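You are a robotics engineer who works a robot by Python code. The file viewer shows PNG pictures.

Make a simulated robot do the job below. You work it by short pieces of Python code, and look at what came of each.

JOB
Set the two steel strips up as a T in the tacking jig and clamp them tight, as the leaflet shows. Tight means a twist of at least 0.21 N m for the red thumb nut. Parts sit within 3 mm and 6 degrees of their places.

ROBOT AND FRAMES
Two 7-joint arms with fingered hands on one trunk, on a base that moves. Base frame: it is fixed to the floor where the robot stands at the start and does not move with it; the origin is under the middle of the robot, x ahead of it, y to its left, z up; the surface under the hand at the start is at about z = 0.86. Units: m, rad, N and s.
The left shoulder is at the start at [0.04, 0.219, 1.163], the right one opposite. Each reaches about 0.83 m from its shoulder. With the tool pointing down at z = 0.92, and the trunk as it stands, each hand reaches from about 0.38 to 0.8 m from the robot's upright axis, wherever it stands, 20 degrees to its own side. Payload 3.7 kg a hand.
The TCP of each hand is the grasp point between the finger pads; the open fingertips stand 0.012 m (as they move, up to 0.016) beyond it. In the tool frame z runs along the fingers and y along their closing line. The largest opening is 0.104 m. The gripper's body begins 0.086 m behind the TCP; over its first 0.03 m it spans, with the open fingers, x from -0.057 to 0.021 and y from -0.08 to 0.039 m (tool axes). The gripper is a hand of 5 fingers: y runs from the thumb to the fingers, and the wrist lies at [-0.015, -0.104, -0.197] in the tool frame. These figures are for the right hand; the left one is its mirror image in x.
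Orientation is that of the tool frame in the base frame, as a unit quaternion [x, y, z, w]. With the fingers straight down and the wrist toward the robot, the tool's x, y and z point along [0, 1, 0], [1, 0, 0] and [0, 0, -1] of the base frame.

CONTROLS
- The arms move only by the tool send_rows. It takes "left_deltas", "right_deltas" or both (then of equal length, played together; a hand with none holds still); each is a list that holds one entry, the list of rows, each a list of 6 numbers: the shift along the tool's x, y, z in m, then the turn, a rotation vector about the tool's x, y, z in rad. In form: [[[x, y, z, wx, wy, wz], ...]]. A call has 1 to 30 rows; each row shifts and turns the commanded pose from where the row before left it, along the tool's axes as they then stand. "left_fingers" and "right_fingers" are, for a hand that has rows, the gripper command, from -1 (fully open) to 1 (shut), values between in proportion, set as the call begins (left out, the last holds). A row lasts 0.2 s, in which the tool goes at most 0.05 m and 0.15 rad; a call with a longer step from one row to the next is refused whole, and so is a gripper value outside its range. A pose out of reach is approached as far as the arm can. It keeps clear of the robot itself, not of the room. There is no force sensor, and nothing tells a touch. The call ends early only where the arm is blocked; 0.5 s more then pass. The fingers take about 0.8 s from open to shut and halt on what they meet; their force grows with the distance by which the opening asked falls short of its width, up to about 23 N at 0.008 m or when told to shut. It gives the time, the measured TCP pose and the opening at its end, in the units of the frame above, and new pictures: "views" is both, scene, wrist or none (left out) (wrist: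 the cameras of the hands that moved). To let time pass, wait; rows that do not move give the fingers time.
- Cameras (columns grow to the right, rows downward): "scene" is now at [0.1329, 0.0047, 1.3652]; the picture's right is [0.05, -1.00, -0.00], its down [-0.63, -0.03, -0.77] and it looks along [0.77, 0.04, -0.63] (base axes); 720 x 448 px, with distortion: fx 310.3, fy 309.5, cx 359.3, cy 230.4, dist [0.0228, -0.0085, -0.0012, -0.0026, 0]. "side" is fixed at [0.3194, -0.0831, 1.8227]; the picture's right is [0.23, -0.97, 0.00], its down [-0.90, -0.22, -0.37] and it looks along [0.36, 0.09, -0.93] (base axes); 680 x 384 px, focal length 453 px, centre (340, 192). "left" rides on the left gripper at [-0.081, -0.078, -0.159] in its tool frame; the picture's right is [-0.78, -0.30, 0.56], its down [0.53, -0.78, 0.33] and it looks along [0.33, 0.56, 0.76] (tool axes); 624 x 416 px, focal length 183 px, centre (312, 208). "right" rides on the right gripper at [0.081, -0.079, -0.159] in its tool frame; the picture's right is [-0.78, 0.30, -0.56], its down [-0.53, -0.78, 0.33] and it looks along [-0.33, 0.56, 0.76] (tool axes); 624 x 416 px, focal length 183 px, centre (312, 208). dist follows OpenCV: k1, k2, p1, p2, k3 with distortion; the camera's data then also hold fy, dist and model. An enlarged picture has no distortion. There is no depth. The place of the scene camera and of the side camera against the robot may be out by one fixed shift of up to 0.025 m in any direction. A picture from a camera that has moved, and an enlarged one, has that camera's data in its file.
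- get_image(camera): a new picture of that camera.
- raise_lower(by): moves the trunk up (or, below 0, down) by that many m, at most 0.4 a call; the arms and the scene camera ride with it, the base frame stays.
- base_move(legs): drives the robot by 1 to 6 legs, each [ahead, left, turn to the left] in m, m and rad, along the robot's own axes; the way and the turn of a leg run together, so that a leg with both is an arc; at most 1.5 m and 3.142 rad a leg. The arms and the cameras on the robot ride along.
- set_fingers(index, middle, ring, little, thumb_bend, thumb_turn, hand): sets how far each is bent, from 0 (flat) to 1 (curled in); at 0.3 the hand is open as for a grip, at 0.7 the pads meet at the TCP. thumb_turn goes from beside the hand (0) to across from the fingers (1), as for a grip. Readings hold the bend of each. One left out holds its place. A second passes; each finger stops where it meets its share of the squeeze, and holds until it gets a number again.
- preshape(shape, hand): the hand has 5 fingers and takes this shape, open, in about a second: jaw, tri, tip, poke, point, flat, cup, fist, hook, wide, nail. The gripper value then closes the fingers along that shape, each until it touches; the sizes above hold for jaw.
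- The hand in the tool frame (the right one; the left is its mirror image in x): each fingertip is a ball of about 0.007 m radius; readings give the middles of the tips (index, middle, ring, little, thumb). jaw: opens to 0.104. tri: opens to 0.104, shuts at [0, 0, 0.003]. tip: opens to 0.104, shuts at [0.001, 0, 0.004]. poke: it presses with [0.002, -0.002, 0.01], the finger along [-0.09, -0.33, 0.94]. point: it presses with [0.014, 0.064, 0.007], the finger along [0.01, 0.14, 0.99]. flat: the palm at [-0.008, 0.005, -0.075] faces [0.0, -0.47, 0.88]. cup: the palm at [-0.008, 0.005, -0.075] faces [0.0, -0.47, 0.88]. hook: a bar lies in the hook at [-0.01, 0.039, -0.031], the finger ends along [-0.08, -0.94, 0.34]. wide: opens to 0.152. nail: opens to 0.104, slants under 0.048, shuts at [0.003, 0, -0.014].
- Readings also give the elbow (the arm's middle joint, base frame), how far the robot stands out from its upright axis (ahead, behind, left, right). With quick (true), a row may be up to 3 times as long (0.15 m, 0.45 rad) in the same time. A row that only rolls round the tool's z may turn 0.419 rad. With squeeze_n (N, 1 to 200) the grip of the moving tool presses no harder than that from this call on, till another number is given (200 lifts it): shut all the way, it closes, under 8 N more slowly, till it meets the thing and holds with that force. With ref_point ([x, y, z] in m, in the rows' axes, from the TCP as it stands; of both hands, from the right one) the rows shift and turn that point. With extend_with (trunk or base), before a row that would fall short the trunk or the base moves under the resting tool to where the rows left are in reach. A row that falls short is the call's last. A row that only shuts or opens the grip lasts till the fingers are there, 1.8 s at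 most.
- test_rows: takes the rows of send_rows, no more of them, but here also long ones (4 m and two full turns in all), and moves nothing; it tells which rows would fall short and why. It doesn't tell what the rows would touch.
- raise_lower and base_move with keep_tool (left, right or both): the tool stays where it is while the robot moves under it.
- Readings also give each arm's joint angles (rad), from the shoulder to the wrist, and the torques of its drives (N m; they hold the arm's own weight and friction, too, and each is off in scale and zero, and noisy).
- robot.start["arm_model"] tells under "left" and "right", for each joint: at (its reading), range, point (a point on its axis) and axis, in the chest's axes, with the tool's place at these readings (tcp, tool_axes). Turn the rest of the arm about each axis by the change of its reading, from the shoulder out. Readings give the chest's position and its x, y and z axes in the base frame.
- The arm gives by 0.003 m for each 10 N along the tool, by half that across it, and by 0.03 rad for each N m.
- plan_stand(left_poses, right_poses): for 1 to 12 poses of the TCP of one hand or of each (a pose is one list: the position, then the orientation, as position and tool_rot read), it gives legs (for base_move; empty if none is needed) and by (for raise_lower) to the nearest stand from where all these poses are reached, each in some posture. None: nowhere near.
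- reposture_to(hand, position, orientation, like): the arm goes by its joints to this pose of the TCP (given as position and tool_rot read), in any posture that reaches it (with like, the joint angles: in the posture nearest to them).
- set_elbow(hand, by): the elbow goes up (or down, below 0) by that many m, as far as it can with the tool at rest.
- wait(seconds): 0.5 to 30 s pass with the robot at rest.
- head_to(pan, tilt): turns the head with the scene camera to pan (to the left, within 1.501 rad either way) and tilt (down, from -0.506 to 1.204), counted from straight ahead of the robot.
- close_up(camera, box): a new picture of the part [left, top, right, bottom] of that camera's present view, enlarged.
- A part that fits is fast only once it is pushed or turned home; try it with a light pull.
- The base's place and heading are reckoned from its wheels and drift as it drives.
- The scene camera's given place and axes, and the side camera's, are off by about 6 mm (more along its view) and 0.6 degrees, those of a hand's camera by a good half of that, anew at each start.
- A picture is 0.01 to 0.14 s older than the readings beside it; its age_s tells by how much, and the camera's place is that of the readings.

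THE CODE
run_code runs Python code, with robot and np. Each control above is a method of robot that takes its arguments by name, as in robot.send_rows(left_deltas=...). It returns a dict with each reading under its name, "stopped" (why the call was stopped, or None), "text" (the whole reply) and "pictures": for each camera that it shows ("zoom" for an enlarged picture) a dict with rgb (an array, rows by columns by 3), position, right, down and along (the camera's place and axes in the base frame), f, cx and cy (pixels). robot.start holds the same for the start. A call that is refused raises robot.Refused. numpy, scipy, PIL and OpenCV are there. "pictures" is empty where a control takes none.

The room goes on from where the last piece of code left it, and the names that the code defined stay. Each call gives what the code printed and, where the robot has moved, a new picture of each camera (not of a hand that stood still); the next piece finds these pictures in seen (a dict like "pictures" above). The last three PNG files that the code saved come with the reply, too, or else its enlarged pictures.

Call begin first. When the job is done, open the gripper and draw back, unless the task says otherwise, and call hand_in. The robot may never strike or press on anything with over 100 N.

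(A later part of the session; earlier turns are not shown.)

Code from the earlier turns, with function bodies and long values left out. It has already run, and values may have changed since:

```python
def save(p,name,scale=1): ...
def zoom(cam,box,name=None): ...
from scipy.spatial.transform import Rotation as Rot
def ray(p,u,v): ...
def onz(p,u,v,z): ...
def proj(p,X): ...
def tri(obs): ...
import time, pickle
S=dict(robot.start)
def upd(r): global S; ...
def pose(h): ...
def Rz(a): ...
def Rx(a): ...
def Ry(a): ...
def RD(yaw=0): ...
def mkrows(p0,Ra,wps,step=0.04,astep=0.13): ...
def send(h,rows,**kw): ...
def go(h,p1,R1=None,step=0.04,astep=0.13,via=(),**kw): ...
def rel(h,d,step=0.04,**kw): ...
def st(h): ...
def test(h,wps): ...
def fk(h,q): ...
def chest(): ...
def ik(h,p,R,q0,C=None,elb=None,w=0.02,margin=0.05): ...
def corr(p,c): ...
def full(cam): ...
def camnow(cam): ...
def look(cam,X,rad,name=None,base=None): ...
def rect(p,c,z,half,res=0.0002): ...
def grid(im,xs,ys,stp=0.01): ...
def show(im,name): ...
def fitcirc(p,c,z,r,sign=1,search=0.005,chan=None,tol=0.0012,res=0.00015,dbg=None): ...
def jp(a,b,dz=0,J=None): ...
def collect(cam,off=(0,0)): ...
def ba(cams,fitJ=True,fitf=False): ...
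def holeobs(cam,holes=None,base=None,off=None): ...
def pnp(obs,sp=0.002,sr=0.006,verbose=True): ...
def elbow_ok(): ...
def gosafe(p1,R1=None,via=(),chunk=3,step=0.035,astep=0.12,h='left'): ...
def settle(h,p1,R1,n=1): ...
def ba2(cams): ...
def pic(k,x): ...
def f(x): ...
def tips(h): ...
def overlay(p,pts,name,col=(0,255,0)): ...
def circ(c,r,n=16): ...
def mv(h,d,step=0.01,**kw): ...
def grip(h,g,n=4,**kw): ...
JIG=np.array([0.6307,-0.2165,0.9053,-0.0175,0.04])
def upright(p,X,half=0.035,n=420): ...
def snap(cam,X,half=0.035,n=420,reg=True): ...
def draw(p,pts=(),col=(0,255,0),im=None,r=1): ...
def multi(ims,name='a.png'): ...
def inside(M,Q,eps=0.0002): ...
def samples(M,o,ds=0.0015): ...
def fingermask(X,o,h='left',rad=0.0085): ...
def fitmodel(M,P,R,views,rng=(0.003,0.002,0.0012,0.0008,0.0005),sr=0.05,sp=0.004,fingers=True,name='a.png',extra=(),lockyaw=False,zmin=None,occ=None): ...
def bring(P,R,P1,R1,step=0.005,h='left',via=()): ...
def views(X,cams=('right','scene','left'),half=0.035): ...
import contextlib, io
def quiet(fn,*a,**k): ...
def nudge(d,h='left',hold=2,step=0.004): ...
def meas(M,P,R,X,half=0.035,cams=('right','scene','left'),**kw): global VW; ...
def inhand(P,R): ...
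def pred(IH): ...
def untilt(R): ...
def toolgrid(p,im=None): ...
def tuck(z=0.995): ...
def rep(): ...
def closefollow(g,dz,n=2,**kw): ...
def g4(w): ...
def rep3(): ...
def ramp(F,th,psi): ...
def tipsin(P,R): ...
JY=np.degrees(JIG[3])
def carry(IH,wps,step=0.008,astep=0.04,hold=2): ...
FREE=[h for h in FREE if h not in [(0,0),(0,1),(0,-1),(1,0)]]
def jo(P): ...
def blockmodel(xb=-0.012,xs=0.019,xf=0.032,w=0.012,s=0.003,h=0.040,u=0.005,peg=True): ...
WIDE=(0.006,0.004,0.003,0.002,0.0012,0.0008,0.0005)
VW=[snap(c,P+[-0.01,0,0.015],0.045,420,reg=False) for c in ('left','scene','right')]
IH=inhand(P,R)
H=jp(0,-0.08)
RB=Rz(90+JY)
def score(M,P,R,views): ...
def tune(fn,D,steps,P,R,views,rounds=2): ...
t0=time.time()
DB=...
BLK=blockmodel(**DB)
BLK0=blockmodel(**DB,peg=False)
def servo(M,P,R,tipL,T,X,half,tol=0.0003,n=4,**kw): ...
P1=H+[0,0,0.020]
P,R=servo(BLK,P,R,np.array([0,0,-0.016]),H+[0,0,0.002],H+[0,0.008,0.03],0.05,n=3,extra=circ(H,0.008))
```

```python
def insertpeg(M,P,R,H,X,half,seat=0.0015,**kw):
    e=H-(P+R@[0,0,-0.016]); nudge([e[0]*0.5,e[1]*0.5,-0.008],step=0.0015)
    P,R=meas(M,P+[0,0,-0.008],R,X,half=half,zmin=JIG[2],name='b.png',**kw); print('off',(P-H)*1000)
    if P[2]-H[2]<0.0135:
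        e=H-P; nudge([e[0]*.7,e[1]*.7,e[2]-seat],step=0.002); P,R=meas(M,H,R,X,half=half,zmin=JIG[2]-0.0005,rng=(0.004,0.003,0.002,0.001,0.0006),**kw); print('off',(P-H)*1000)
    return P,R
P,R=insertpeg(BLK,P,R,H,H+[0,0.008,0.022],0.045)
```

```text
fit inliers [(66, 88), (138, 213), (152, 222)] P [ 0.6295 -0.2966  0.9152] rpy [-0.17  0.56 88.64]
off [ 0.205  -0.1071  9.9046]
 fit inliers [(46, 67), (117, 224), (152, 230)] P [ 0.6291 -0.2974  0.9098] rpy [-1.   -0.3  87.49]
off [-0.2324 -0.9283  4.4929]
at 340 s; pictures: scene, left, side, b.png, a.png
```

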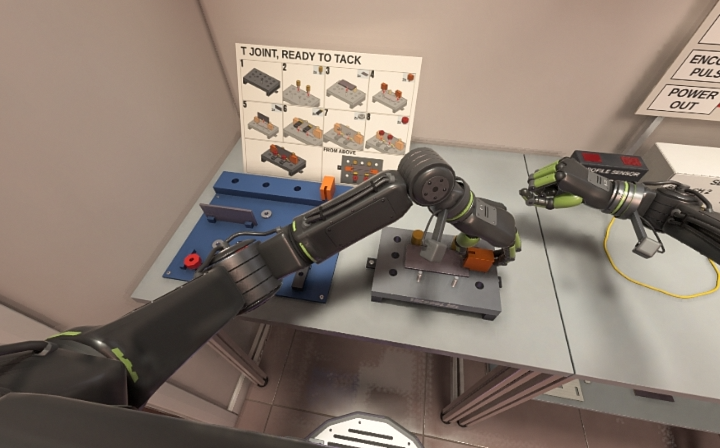

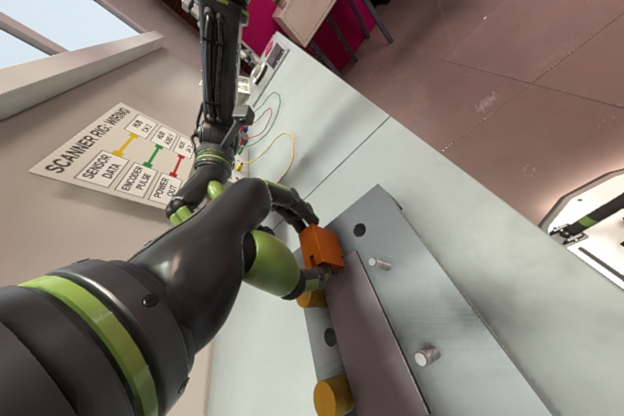

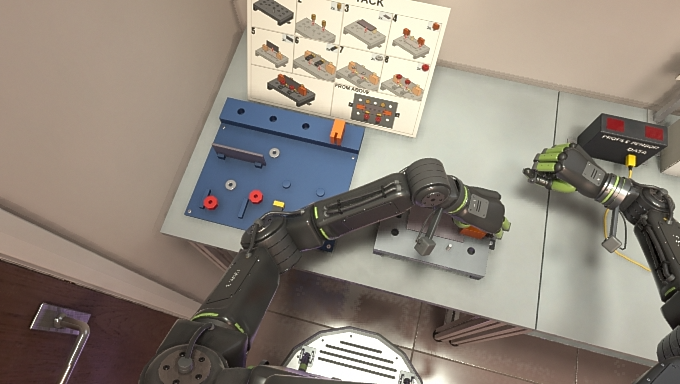

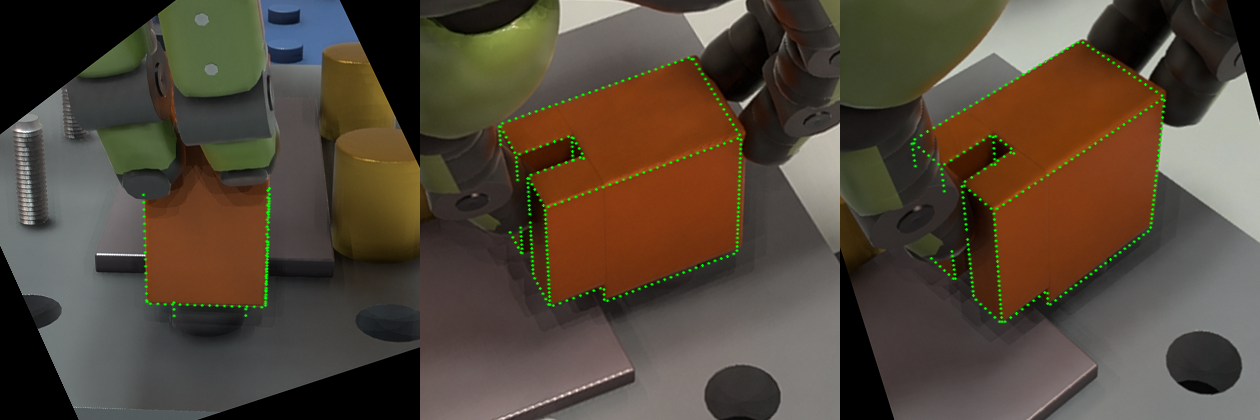

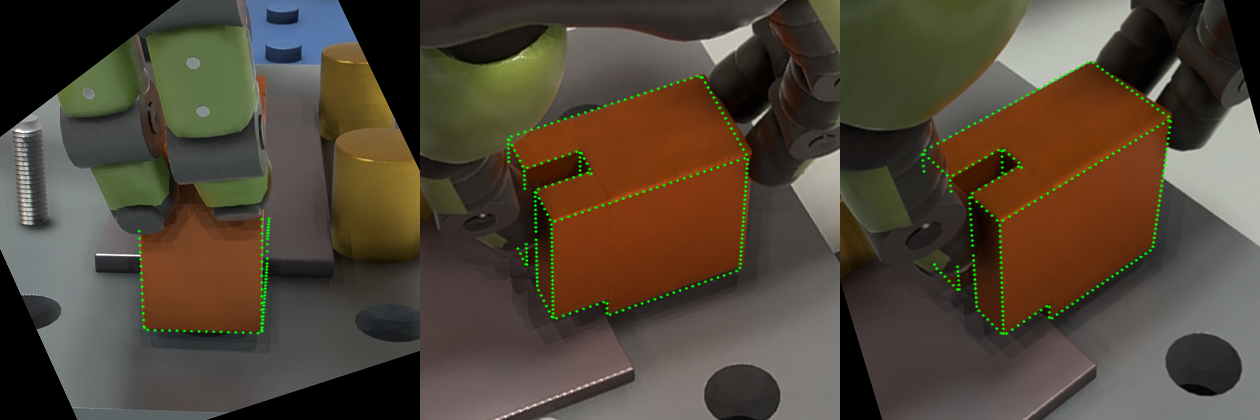

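```python
rep3(); nudge([0,0,0.007],step=0.002); rep3()
P,R=meas(BLK,P+[0,0,0.001],R,H+[0,0.008,0.022],half=0.045,zmin=JIG[2],name=None); print((P-H)*1000)
bring(P,R,H+[0,-0.001,P[2]-H[2]],RB,step=0.002); nudge([0,0,0])
P,R=meas(BLK,P,R,H+[0,0.008,0.022],half=0.045,zmin=JIG[2],name=None); print((P-H)*1000)
nudge([0,0,H[2]-P[2]-0.0005],step=0.001)
P,R=meas(BLK,H+[0,0,0.002],R,H+[0,0.008,0.022],half=0.045,zmin=JIG[2]-0.0005,rng=(0.004,0.003,0.002,0.001,0.0006)); print((P-H)*1000); rep3()
vs=quiet(views,H+[-0.012,0.019,0.004],('scene','left','side'),0.018); multi([v['rgb'] for v in vs],'b.png')
```

```text
tcp [ 0.6289 -0.2895  0.9466] w 0.0385 idx [ 0.6195 -0.3161  0.9449] mid [ 0.6376 -0.3162  0.9475] thb [ 0.6322 -0.263   0.9403] tq [ 9.8 -3.   3.4  2.8]
 tcp [ 0.6295 -0.2884  0.9471] w 0.0368 idx [ 0.62   -0.3149  0.9453] mid [ 0.6368 -0.3152  0.9481] thb [ 0.6313 -0.2611  0.9399] tq [12.5 -4.5  5.4  4.7]
 fit inliers [(71, 81), (151, 226), (152, 217)] P [ 0.6288 -0.2968  0.9106] rpy [-1.51  0.87 89.53]
[-0.5076 -0.3065  5.2525]
 fit inliers [(73, 81), (146, 225), (142, 226)] P [ 0.6292 -0.2974  0.9105] rpy [ 0.55 -0.76 88.35]
[-0.1336 -0.9407  5.209 ]
 fit inliers [(58, 72), (141, 226), (137, 223)] P [ 0.6295 -0.2973  0.906 ] rpy [ 0.64 -0.04 87.92]
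[ 0.1683 -0.8574  0.7482]
 tcp [ 0.631  -0.2901  0.9412] w 0.0373 idx [ 0.6217 -0.3152  0.9391] mid [ 0.6387 -0.3169  0.9412] thb [ 0.633  -0.2615  0.9354] tq [12.1 -4.6  5.1  5. ]
at 345 s; pictures: scene, side, a.png, b.png
```

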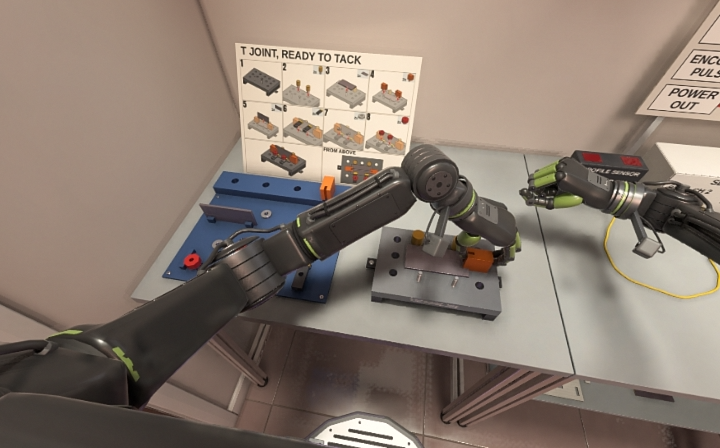

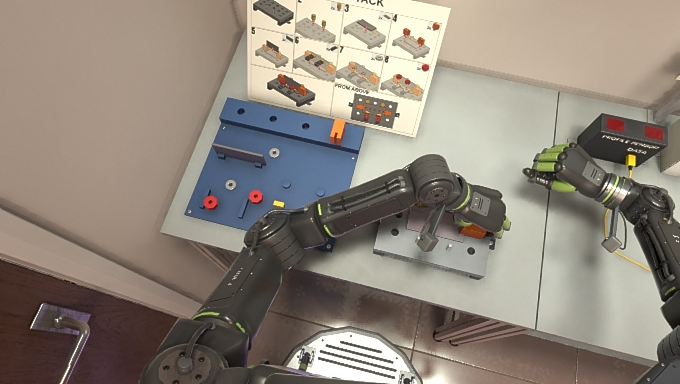

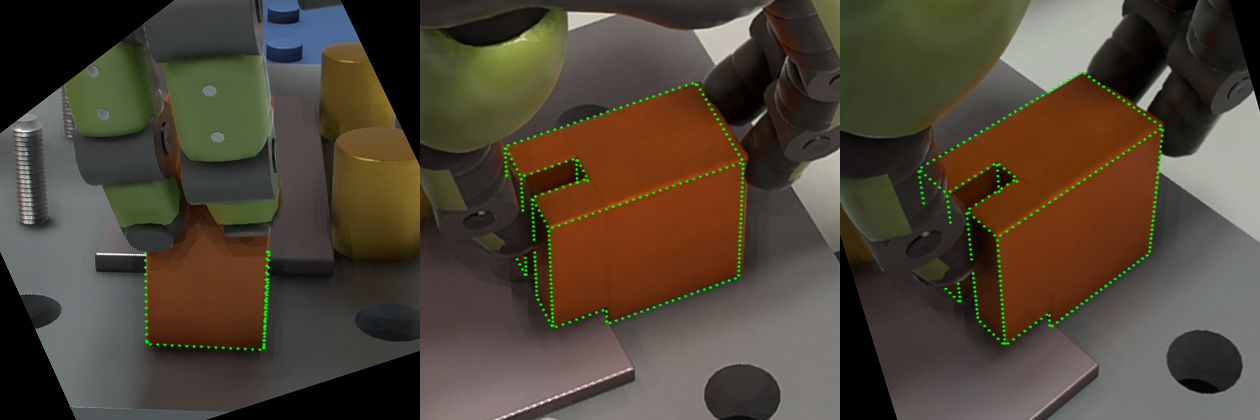

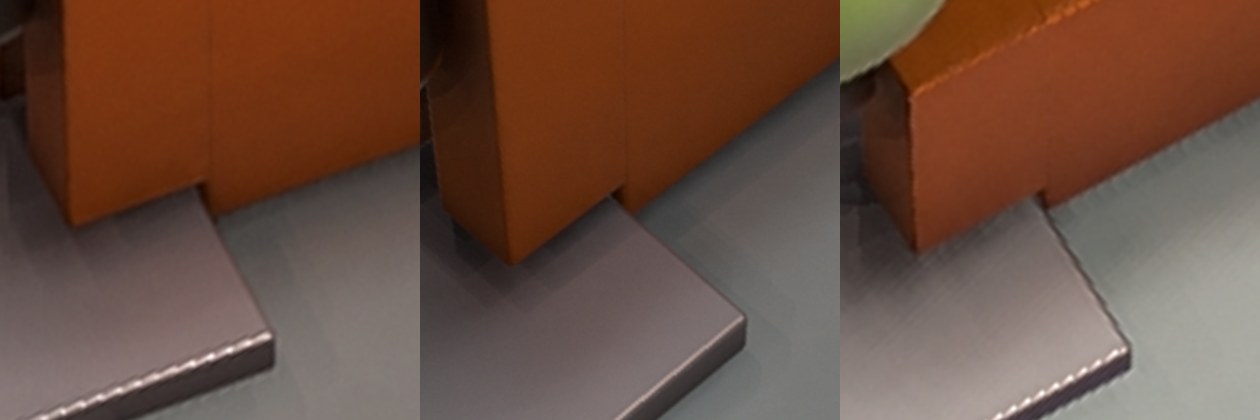

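```python
bring(P,R,H+[0,-0.0005,-0.0012],RB,step=0.001); nudge([0,0,0])
grip('left',g4(0.046),3,squeeze_n=5); grip('left',g4(0.058),3); mv('left',[0,0,0.05],step=0.012)
P,R=meas(BLK0,H,RB,H+[0,0.008,0.022],half=0.045,zmin=JIG[2]-0.0005); print((P-H)*1000)
```

```text
fit inliers [(194, 235), (172, 221), (162, 234)] P [ 0.6299 -0.297   0.9049] rpy [-0.55  0.1  89.45]
[ 0.5626 -0.5396 -0.4045]
at 351 s; pictures: scene, left, side, a.png
```

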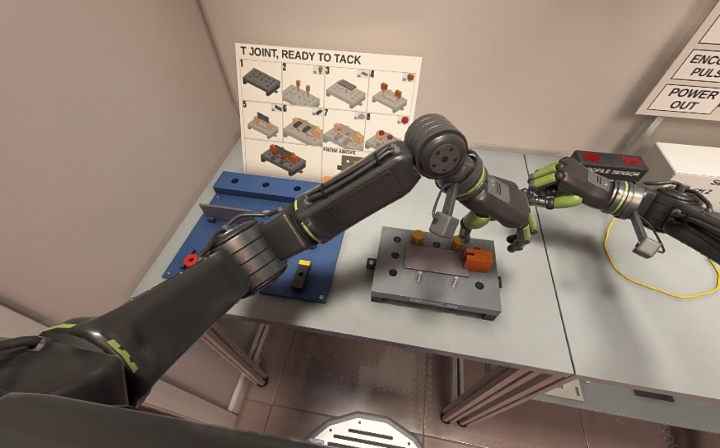

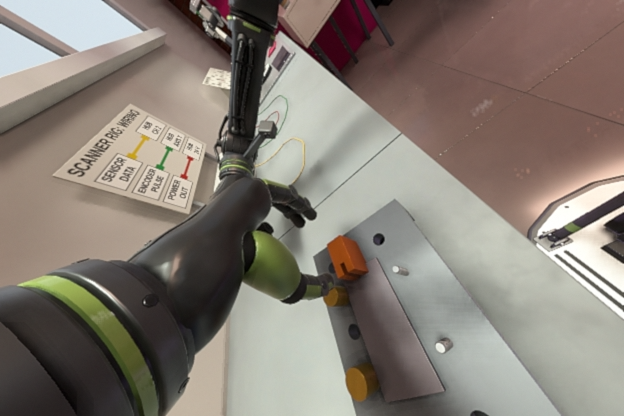

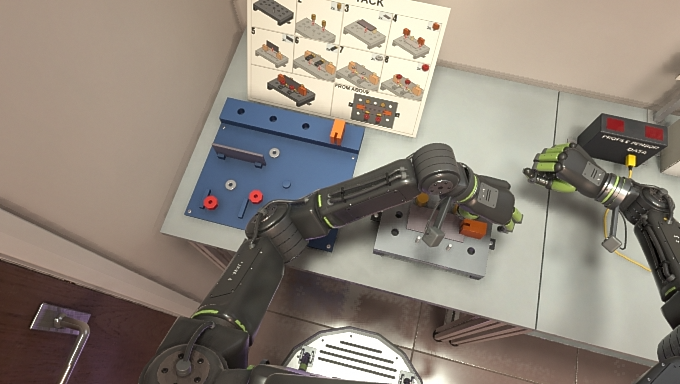

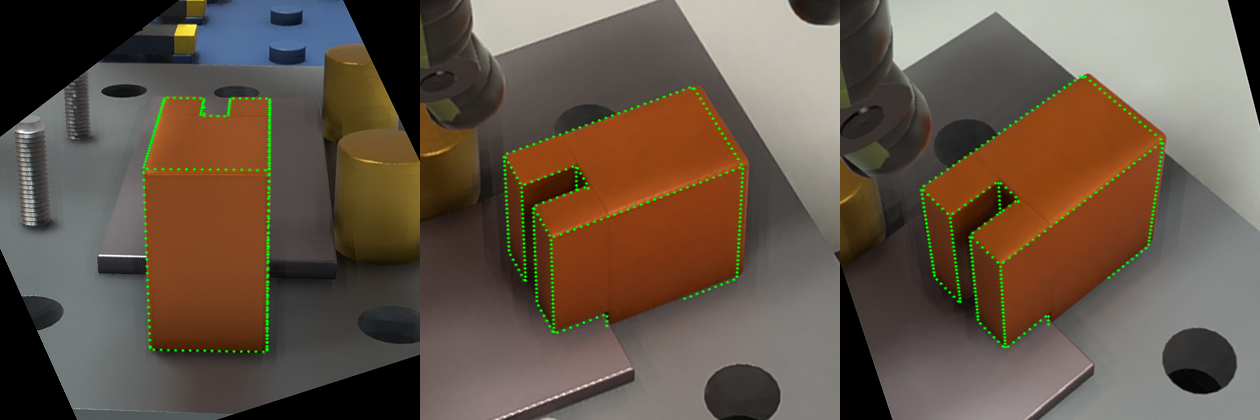

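```python
DB['xb']=-0.013; BLK=blockmodel(**DB);BLK0=blockmodel(**DB,peg=False)
Rg=Ry(-12)@RD(-90.7); Pg=np.array([0.794,0.036,0.912])
print(ik('left',Pg,Rg,np.array(S['left_joint angles'])),ik('left',Pg+[0,0,0.06],Rg,np.array(S['left_joint angles'])))
grip('left',g4(0.042),2)
print(gosafe([0.70,-0.12,1.0],RD(-80),chunk=4)); st('left'); tuck(1.02)
print(test('left',[(Pg+[0,0,0.05],Rg),(Pg,Rg)]))
print(gosafe(Pg+[0,0,0.045],Rg,via=[(Pg+[-0.02,-0.02,0.075],Rg)],chunk=2)); nudge([0,0,0]); st('left')
Q=np.array([0.802,0.036,0.887]); VW=[snap(c,Q+[-0.01,0,0.02],0.045,420,reg=False) for c in ('left','scene','side')]
P,R=fitmodel(BLK0,Q,Rz(179.3),VW[:2],sr=0.02,extra=tips('left')[[0,1,4]],rng=WIDE)
```

```text
(array([ 0.9595,  0.4066, -0.6315,  0.9975,  1.3292, -1.3954, -1.4137]), np.float64(2.7353627386871058e-06), array([0.4829, 0.1979, 1.0772])) (array([ 1.0303,  0.4252, -0.6045,  1.0756,  1.3338, -1.4965, -1.314 ]), np.float64(9.788092538039387e-07), array([0.4915, 0.2038, 1.0969]))
True
left p [ 0.6984 -0.122   0.9989] rpy [  0.21  -0.25 -79.9 ] w 0.0412 q [ 0.98  0.3  -0.76  1.51  1.24 -1.49 -0.53] elb [0.4915, 0.1662, 1.0761] t 355.0
every row is in reach
left fingertips at the last pose, as now bent (base frame): [[0.787, 0.012, 0.908], [0.804, 0.012, 0.912], [0.809, 0.047, 0.973], [0.818, 0.047, 0.981], [0.797, 0.069, 0.911]]
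True
left p [0.7934 0.0389 0.9552] rpy [ 12.06   0.28 -90.43] w 0.0412 q [ 0.94  0.33 -0.37  1.09  1.13 -1.6  -1.37] elb [0.4832, 0.1815, 1.0706] t 361.5
 fit inliers [(233, 280), (227, 262)] P [0.8004 0.036  0.8884] rpy [  0.21   0.51 179.8 ]
at 362 s; pictures: scene, left, side, a.png
```

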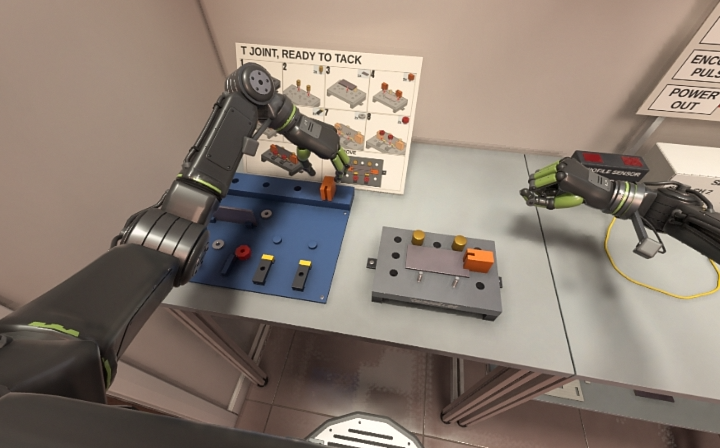

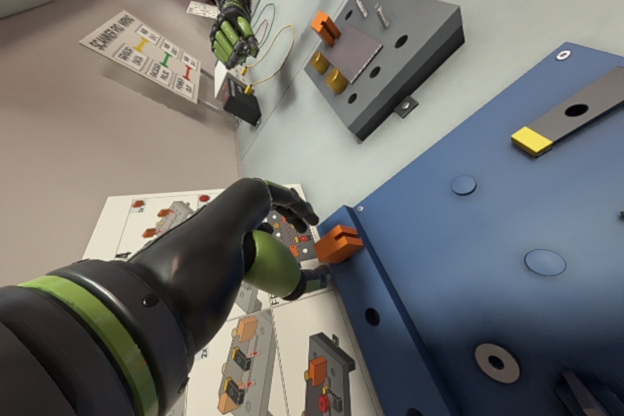

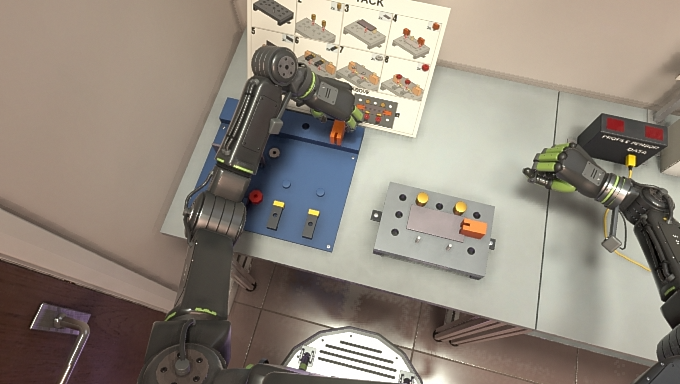

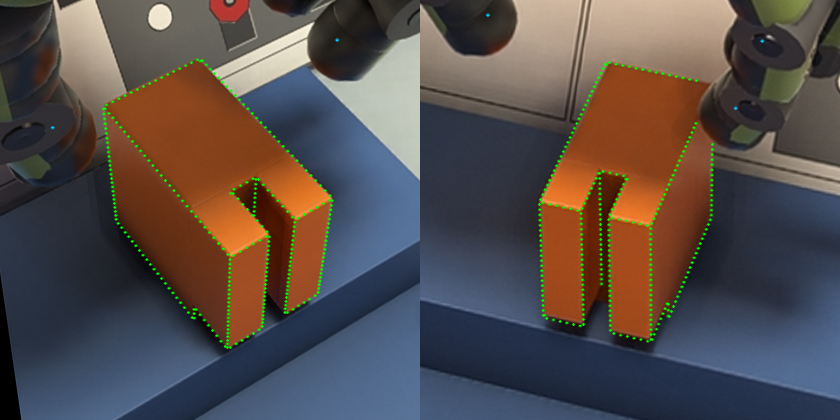

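```python
st('left')
Pg=np.array([0.7935,0.036,0.9145]); Rg=Ry(-12)@RD(-90.3)
go('left',Pg+[0,0,0.018],Rg,step=0.012); nudge([0,0,0]); nudge(Pg-pose('left')[0],step=0.006); e=Pg-pose('left')[0]
if np.linalg.norm(e)>0.0012: nudge(e*0.7)
rep3()
for w,f_ in ((0.027,5),(0.022,6),(0.0165,16)): grip('left',g4(w),3,squeeze_n=f_)
rep3()
def liftstraight(dz,n,h='left'):
    p0=pose(h)[0].copy()
    for i in range(n):
        e=p0-pose(h)[0]; e=np.where(np.abs(e)>0.0007,e*0.6,0)
        nudge([e[0],e[1],dz/n],hold=1,step=0.003); print('  ',((pose(h)[0]-p0)*1000).round(1),S[h+'_grip_width'])
liftstraight(0.02,4); nudge([0,0,0.02],step=0.008); rep3()
Q=P+[0,0,0.04]; VW=[snap(c,Q+[-0.01,0,0.015],0.045,420,reg=False) for c in ('left','scene','right')]
P,R=fitmodel(BLK,Q,R,VW[:2],sr=0.06,rng=WIDE); print(tipsin(P,R).round(1))
```

```text
left p [0.7934 0.0389 0.9552] rpy [ 12.06   0.28 -90.43] w 0.0412 q [ 0.94  0.33 -0.37  1.09  1.13 -1.6  -1.37] elb [0.4832, 0.1815, 1.0706] t 361.5
 tcp [0.7944 0.0359 0.9157] w 0.0412 idx [0.7863 0.0085 0.9098] mid [0.8032 0.0078 0.9139] thb [0.795  0.0646 0.9127] tq [14.6  0.7  3.5  5.1]
 tcp [0.7945 0.0359 0.9156] w 0.0204 idx [0.7856 0.0189 0.9096] mid [0.8043 0.0189 0.9144] thb [0.7943 0.0532 0.9134] tq [14.8  1.1  3.5  5.1]
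   [-2.1  1.1  3.8] 0.02
   [ 0.2 -0.1  8.9] 0.0191
   [-0.1 -0.8 14.2] 0.02
   [ 2.1  0.9 19.2] 0.02
 tcp [0.7965 0.0395 0.9551] w 0.02 idx [0.7876 0.0225 0.9491] mid [0.8054 0.0222 0.9532] thb [0.7976 0.0576 0.9523] tq [15.4  1.   3.8  5.2]
 fit inliers [(53, 78), (196, 245)] P [0.7974 0.0368 0.9313] rpy [  0.42  -1.41 179.02]
[[ 10.   14.7  17.5]
 [ -7.7  14.6  22. ]
 [  0.6 -20.6  21.2]]
at 374 s; pictures: scene, left, side, a.png
```

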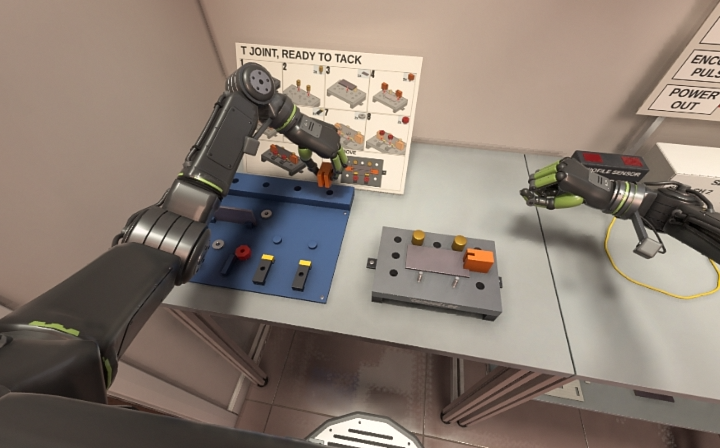

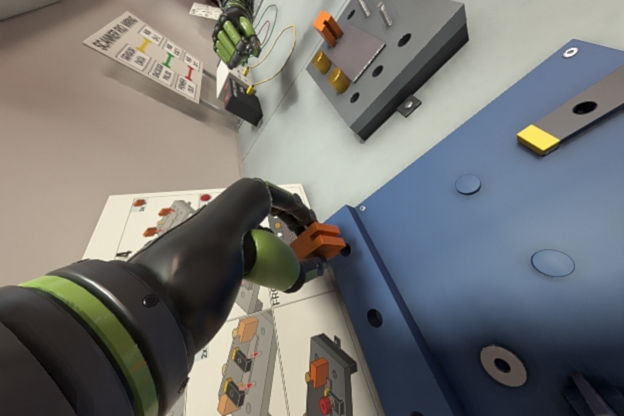

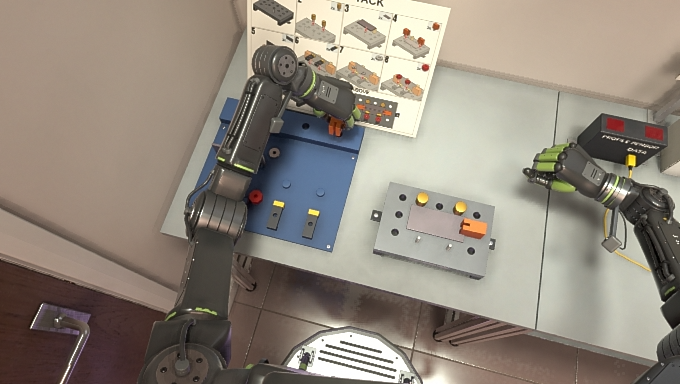

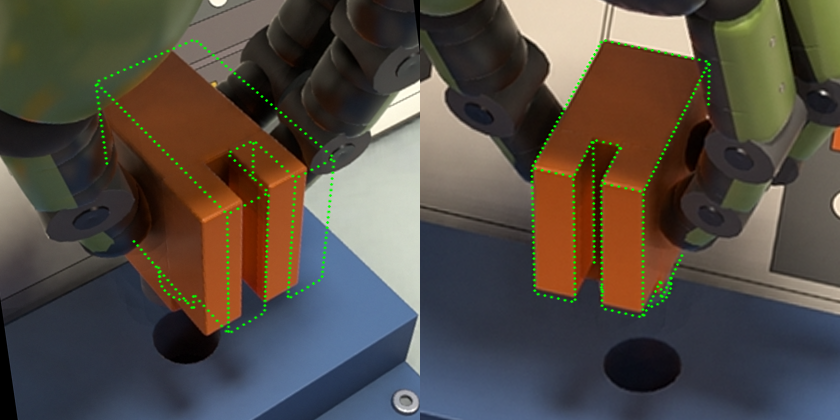

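```python
P,R=fitmodel(BLK,np.array([0.8035,0.040,0.927]),Rz(179.5),VW[:2],sr=0.06,rng=WIDE,name='b.png'); print(tipsin(P,R).round(1))
IH=inhand(P,R); H=jp(0,0.08); RB=Rz(-90+JY)
Rt=RB@IH[1].T; print(ik('left',H+[0,0,0.06],Rt,np.array(S['left_joint angles'])),ik('left',H+[0,0,0.027],Rt,np.array(S['left_joint angles'])))
carry(IH,[(P+[-0.03,-0.015,0.03],Rz(185))],step=0.012,hold=0)
carry(IH,[([0.70,-0.08,0.955],Rz(235))],step=0.02,astep=0.09,hold=0); st('left')
print(test('left',[(H+[0,0,0.045]-Rt@IH[0],Rt),(H-Rt@IH[0],Rt)]))
```

```text
fit inliers [(197, 240), (200, 254)] P [0.8024 0.0389 0.9258] rpy [  0.27  -2.03 179.43]
[[ 15.4  16.7  22.7]
 [ -2.2  16.7  27.4]
 [  5.8 -18.5  26.4]]
(array([ 1.1272,  0.171 , -1.3683,  1.8681,  0.4768, -1.9571,  1.2837]), np.float64(2.485491909635741e-06), array([0.5186, 0.1189, 1.1009])) (array([ 0.4702, -0.1352, -0.7943,  1.8363, -0.3832, -1.9091,  0.5202]), np.float64(4.452378759218215e-06), array([0.3856, 0.0272, 0.9608]))
left p [ 0.6958 -0.0853  0.9857] rpy [ 13.61  -0.24 -34.83] w 0.02 q [ 0.72  0.22 -0.69  1.92  0.36 -1.68  0.15] elb [0.4494, 0.1418, 1.0103] t 377.9
every row is in reach
left fingertips at the last pose, as now bent (base frame): [[0.648, -0.152, 0.927], [0.648, -0.135, 0.932], [0.627, -0.136, 1.003], [0.626, -0.126, 1.01], [0.613, -0.143, 0.931]]
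at 378 s; pictures: scene, left, side, b.png
```

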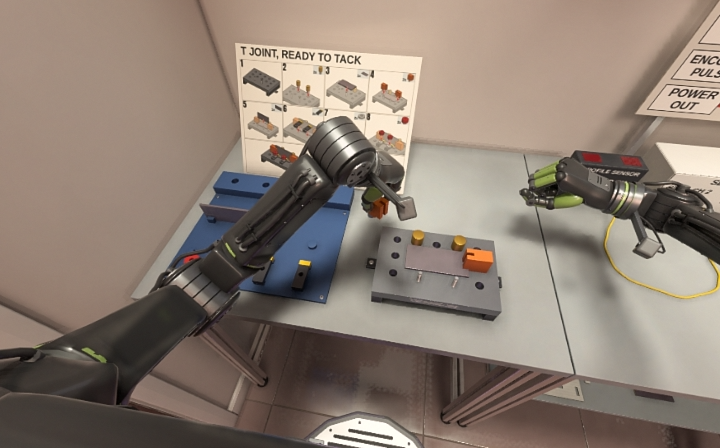

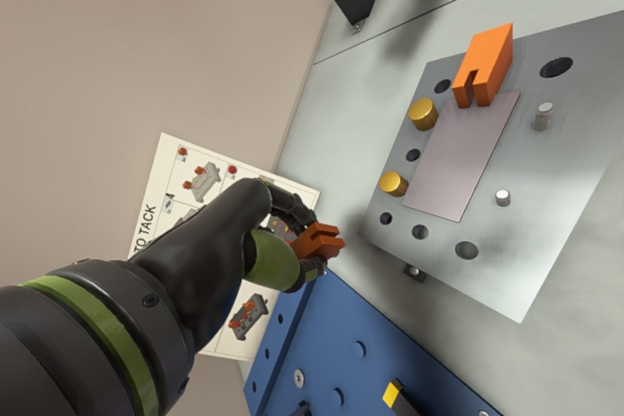

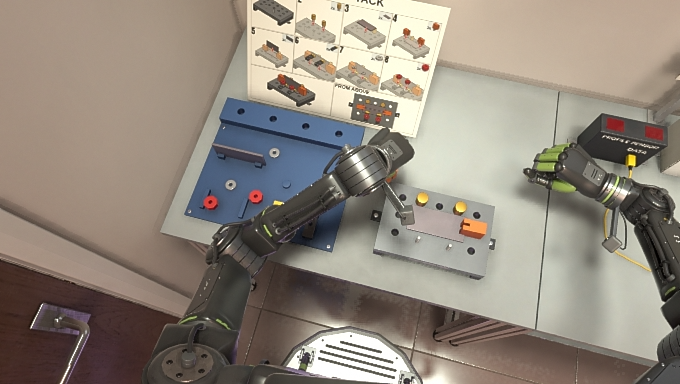

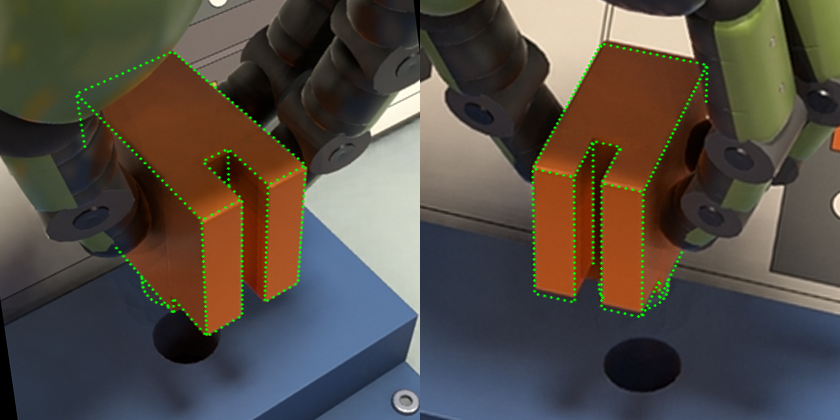

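```python
carry(IH,[([0.645,-0.125,0.95],Rz(262)),(H+[0,0,0.04],RB),(H+[0,0,0.031],RB)],step=0.015,astep=0.07); st('left')
FREE.remove((0,2))
JOCC=[('cyl',0.04,0.04,0.012,0,0.026),('cyl',0.04,-0.04,0.012,0,0.026),('box',-0.012,0.012,-0.093,-0.048,0,0.04),('cyl',-0.048,0.032,0.004,0,0.028),('cyl',-0.048,-0.032,0.004,0,0.028)]
XV=H+[0,-0.008,0.03]
P,R=pred(IH); P,R=meas(BLK,P,R,XV,half=0.05,extra=circ(H,0.008),rng=WIDE,sr=0.1,occ=JOCC,name='b.png'); print((P-H)*1000)
P1=H+[0,0,0.021]; bring(P,R,P1,RB,step=0.004); nudge([0,0,0])
P,R=meas(BLK,P1,RB,XV,half=0.05,extra=circ(H,0.008),occ=JOCC,rng=WIDE[1:])
P,R=servo(BLK,P,R,np.array([0,0,-0.016]),H+[0,0,0.002],XV,0.05,n=3,extra=circ(H,0.008),occ=JOCC); st('left')
```

```text
left p [ 0.6309 -0.1446  0.9648] rpy [14.38 -0.13 -0.91] w 0.0204 q [ 1.12  0.15 -1.37  1.86  0.47 -1.98  1.29] elb [0.5181, 0.1119, 1.0976] t 380.5
 fit inliers [(173, 296), (80, 143), (127, 214)] P [ 0.6283 -0.1357  0.9377] rpy [ -0.42   0.92 -90.64]
[-3.8268  0.7725 32.4449]
 fit inliers [(229, 303), (89, 147), (170, 227)] P [ 0.6326 -0.1368  0.9274] rpy [  0.44   1.37 -90.69]
  tip err [-1.04  0.98 -0.66] rpy [ -1.1   1.4 -91.5]
  tip err [ 0.63 -1.66 -0.31] rpy [ -0.3   0.  -92.4]
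  tip err [-0.57 -0.31  0.09] rpy [ -0.4   0.4 -92.5]
left p [ 0.634  -0.1453  0.9513] rpy [13.48 -0.16 -1.41] w 0.0196 q [ 1.16  0.17 -1.44  1.85  0.51 -1.9   1.35] elb [0.5219, 0.1193, 1.111] t 384.8
at 385 s; pictures: scene, left, side, b.png, a.png
```

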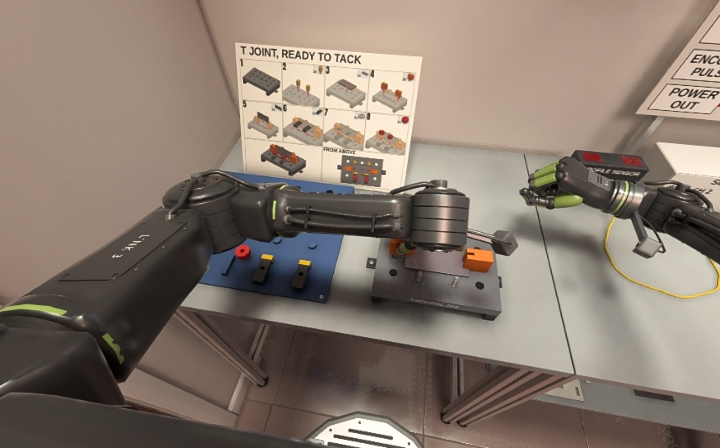

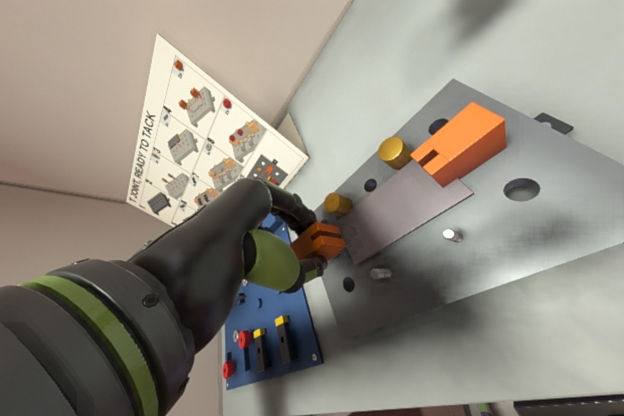

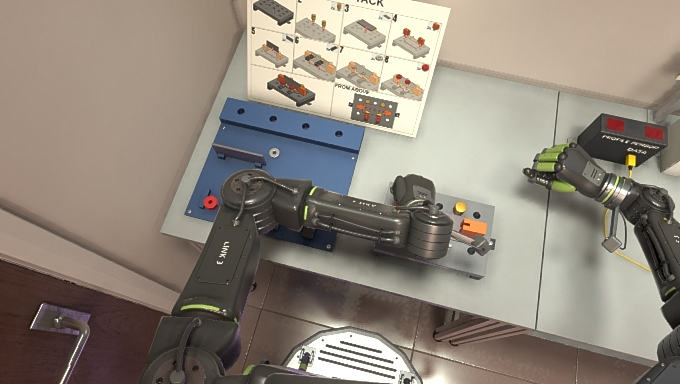

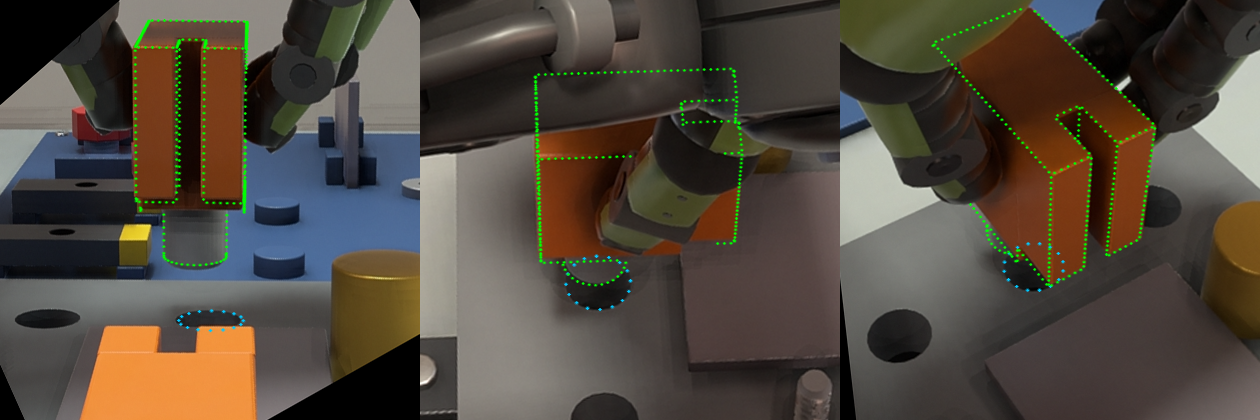

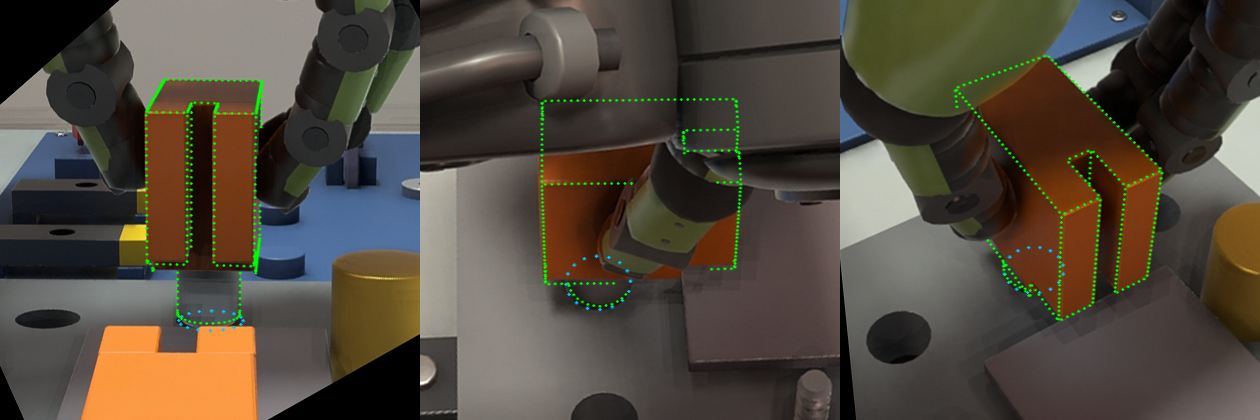

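```python
bring(P,R,H+[0,0,0.018],RB,step=0.002); nudge([0,0,0])
P,R=meas(BLK,H+[0,0,0.018],RB,XV,half=0.05,occ=JOCC,name=None)
P,R=servo(BLK,P,R,np.array([0,0,-0.016]),H+[0,0,0.002],XV,0.05,tol=0.0006,n=3,extra=circ(H,0.008),occ=JOCC,name=None)
e=H-(P+R@[0,0,-0.016]); nudge([e[0]*0.5,e[1]*0.5,-0.008],step=0.0015)
P,R=meas(BLK,P+[0,0,-0.008],R,XV,half=0.05,zmin=JIG[2],name='b.png',occ=JOCC,rng=WIDE[1:]); print('off',(P-H)*1000)
if P[2]-H[2]<0.0135:
    e=H+[0,0.0007,0]-P; nudge([e[0]*.7,e[1]*.7,e[2]-0.001],step=0.0015)
    P,R=meas(BLK,H+[0,0,0.001],R,XV-[0,0,0.008],half=0.05,zmin=JIG[2]-0.0005,occ=JOCC,rng=WIDE[1:]); print('off',(P-H)*1000)
rep3()
```

```text
fit inliers [(186, 276), (47, 107), (160, 212)] P [ 0.6326 -0.1369  0.9232] rpy [  0.86   0.93 -88.46]
  tip err [0.08 1.47 0.07] rpy [ -0.    1.3 -89. ]
  tip err [-0.64 -1.07 -0.75] rpy [ -0.1  -0.5 -90.6]
  tip err [0.92 0.13 0.6 ] rpy [  0.1  -0.3 -89.6]
 fit inliers [(146, 245), (54, 107), (144, 214)] P [ 0.6318 -0.1355  0.9171] rpy [ -0.15   1.34 -88.8 ]
off [-0.2612  1.0467 11.7742]
 fit inliers [(143, 242), (75, 115), (140, 206)] P [ 0.6322 -0.136   0.9063] rpy [  0.39   1.84 -89.6 ]
off [0.1112 0.4854 0.9679]
 tcp [ 0.6351 -0.1438  0.9321] w 0.0204 idx [ 0.6514 -0.1521  0.9265] mid [ 0.6512 -0.1349  0.9303] thb [ 0.6173 -0.1437  0.9286] tq [11.1 -1.7  5.6  1.4]
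at 393 s; pictures: scene, left, side, b.png, a.png
```

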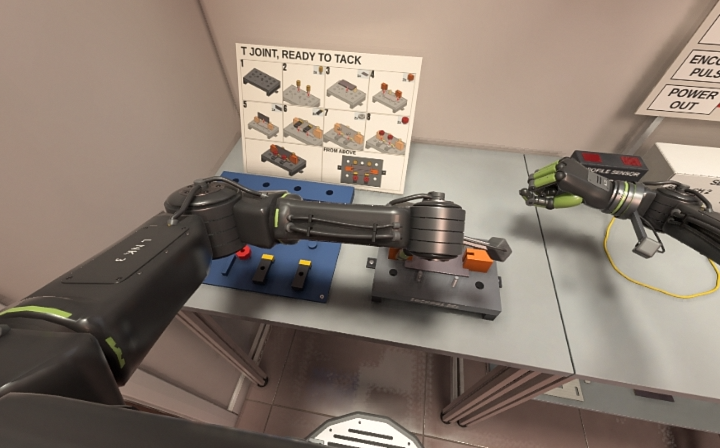

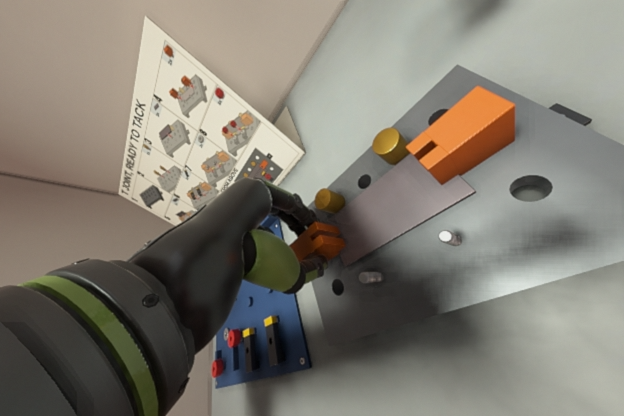

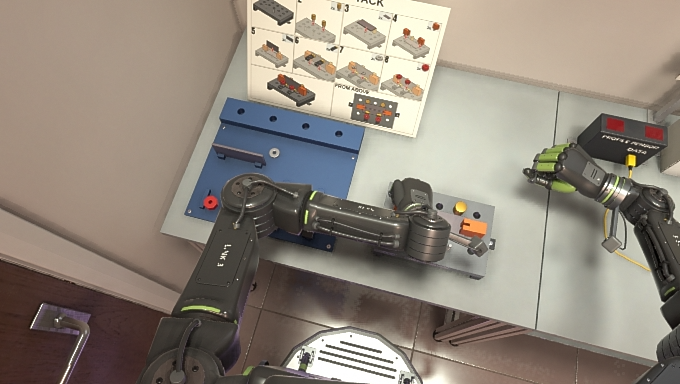

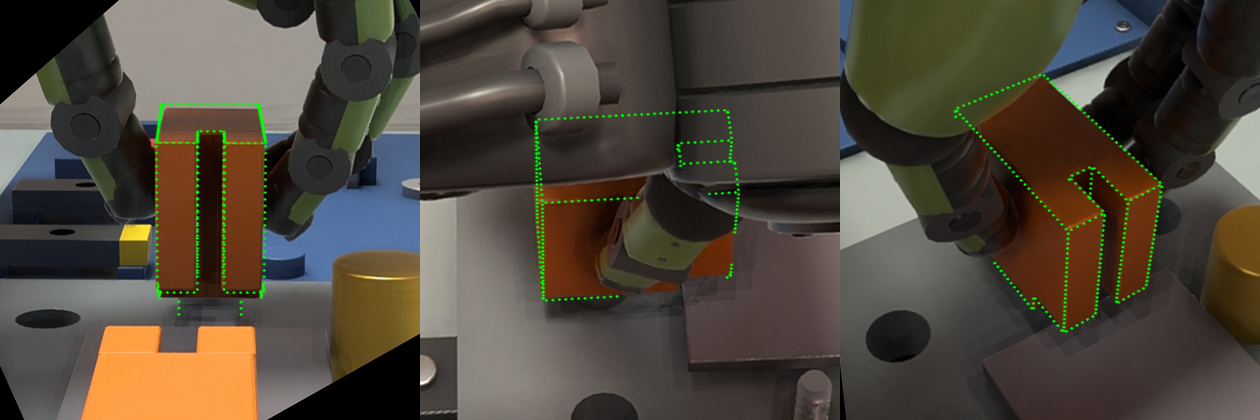

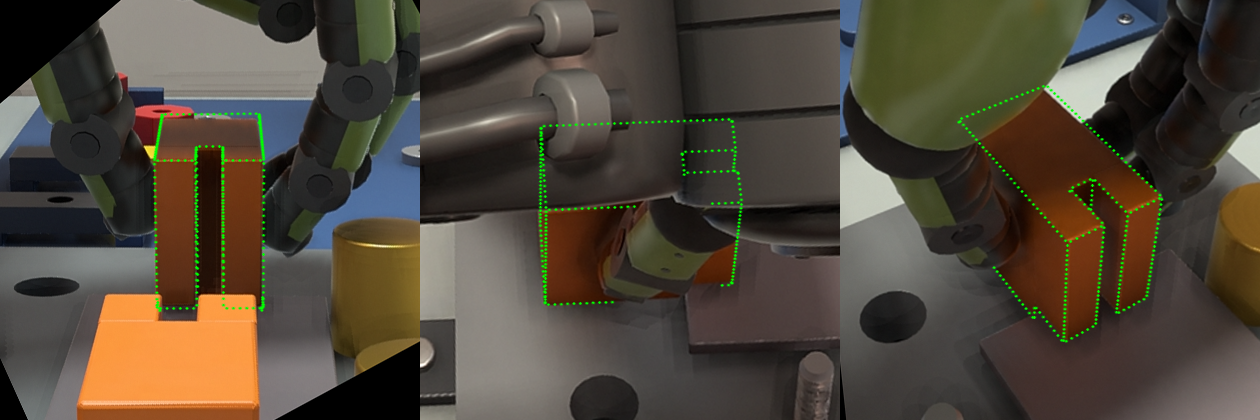

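```python
bring(P,R,P+[0,0,-0.0015],Rz(-1.1)@R,step=0.001); nudge([0,0,0])
grip('left',g4(0.026),3,squeeze_n=5); grip('left',g4(0.040),3); mv('left',[0,0,0.035],step=0.01)
gosafe([0.70,-0.06,1.01],RD(-10),via=[([0.65,-0.125,0.99],Rx(5)@RD(-5))],chunk=3); st('left')
def survey():
    global PBL,RBL,PBR,RBR
    vs=quiet(views,jp(0,0.072,0.02),('right','scene','left','side'),0.04); PBL,RBL=fitmodel(BLK0,jp(0,0.08),Rz(-90+JY),vs,fingers=False,zmin=JIG[2]-0.0005,occ=JOCC,name='a.png')
    vs=quiet(views,jp(0,-0.072,0.02),('right','scene','left','side'),0.04); PBR,RBR=fitmodel(BLK0,jp(0,-0.08),Rz(90+JY),vs,fingers=False,zmin=JIG[2]-0.0005,name='b.png')
    for P_,R_ in ((PBL,RBL),(PBR,RBR)): print('peg',jo(P_),'slot bottom',jo(P_+R_@[0.0195,0,0.04]),'mouth',jo(P_+R_@[0.032,0,0.04]))
survey()
```

```text
left p [ 0.6959 -0.0633  1.0094] rpy [  0.12   0.5  -10.07] w 0.0399 q [ 1.25  0.58 -1.26  1.93  0.79 -1.48  1.08] elb [0.4942, 0.2399, 1.1514] t 400.1
 fit inliers [(126, 237), (136, 210), (145, 211), (161, 240)] P [ 0.6325 -0.1359  0.9063] rpy [  0.75   1.01 -89.81]
 fit inliers [(186, 237), (200, 268), (227, 266), (211, 277)] P [ 0.6295 -0.2971  0.9054] rpy [-0.37  0.28 89.38]
peg [ 0.36 80.65  0.96] slot bottom [ 0.26 60.44 40.6 ] mouth [ 0.51 47.94 40.38]
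peg [  0.2  -80.58   0.12] slot bottom [ -0.19 -60.89  40.03] mouth [ -0.27 -48.39  39.96]
at 400 s; pictures: scene, left, side, a.png, b.png
```

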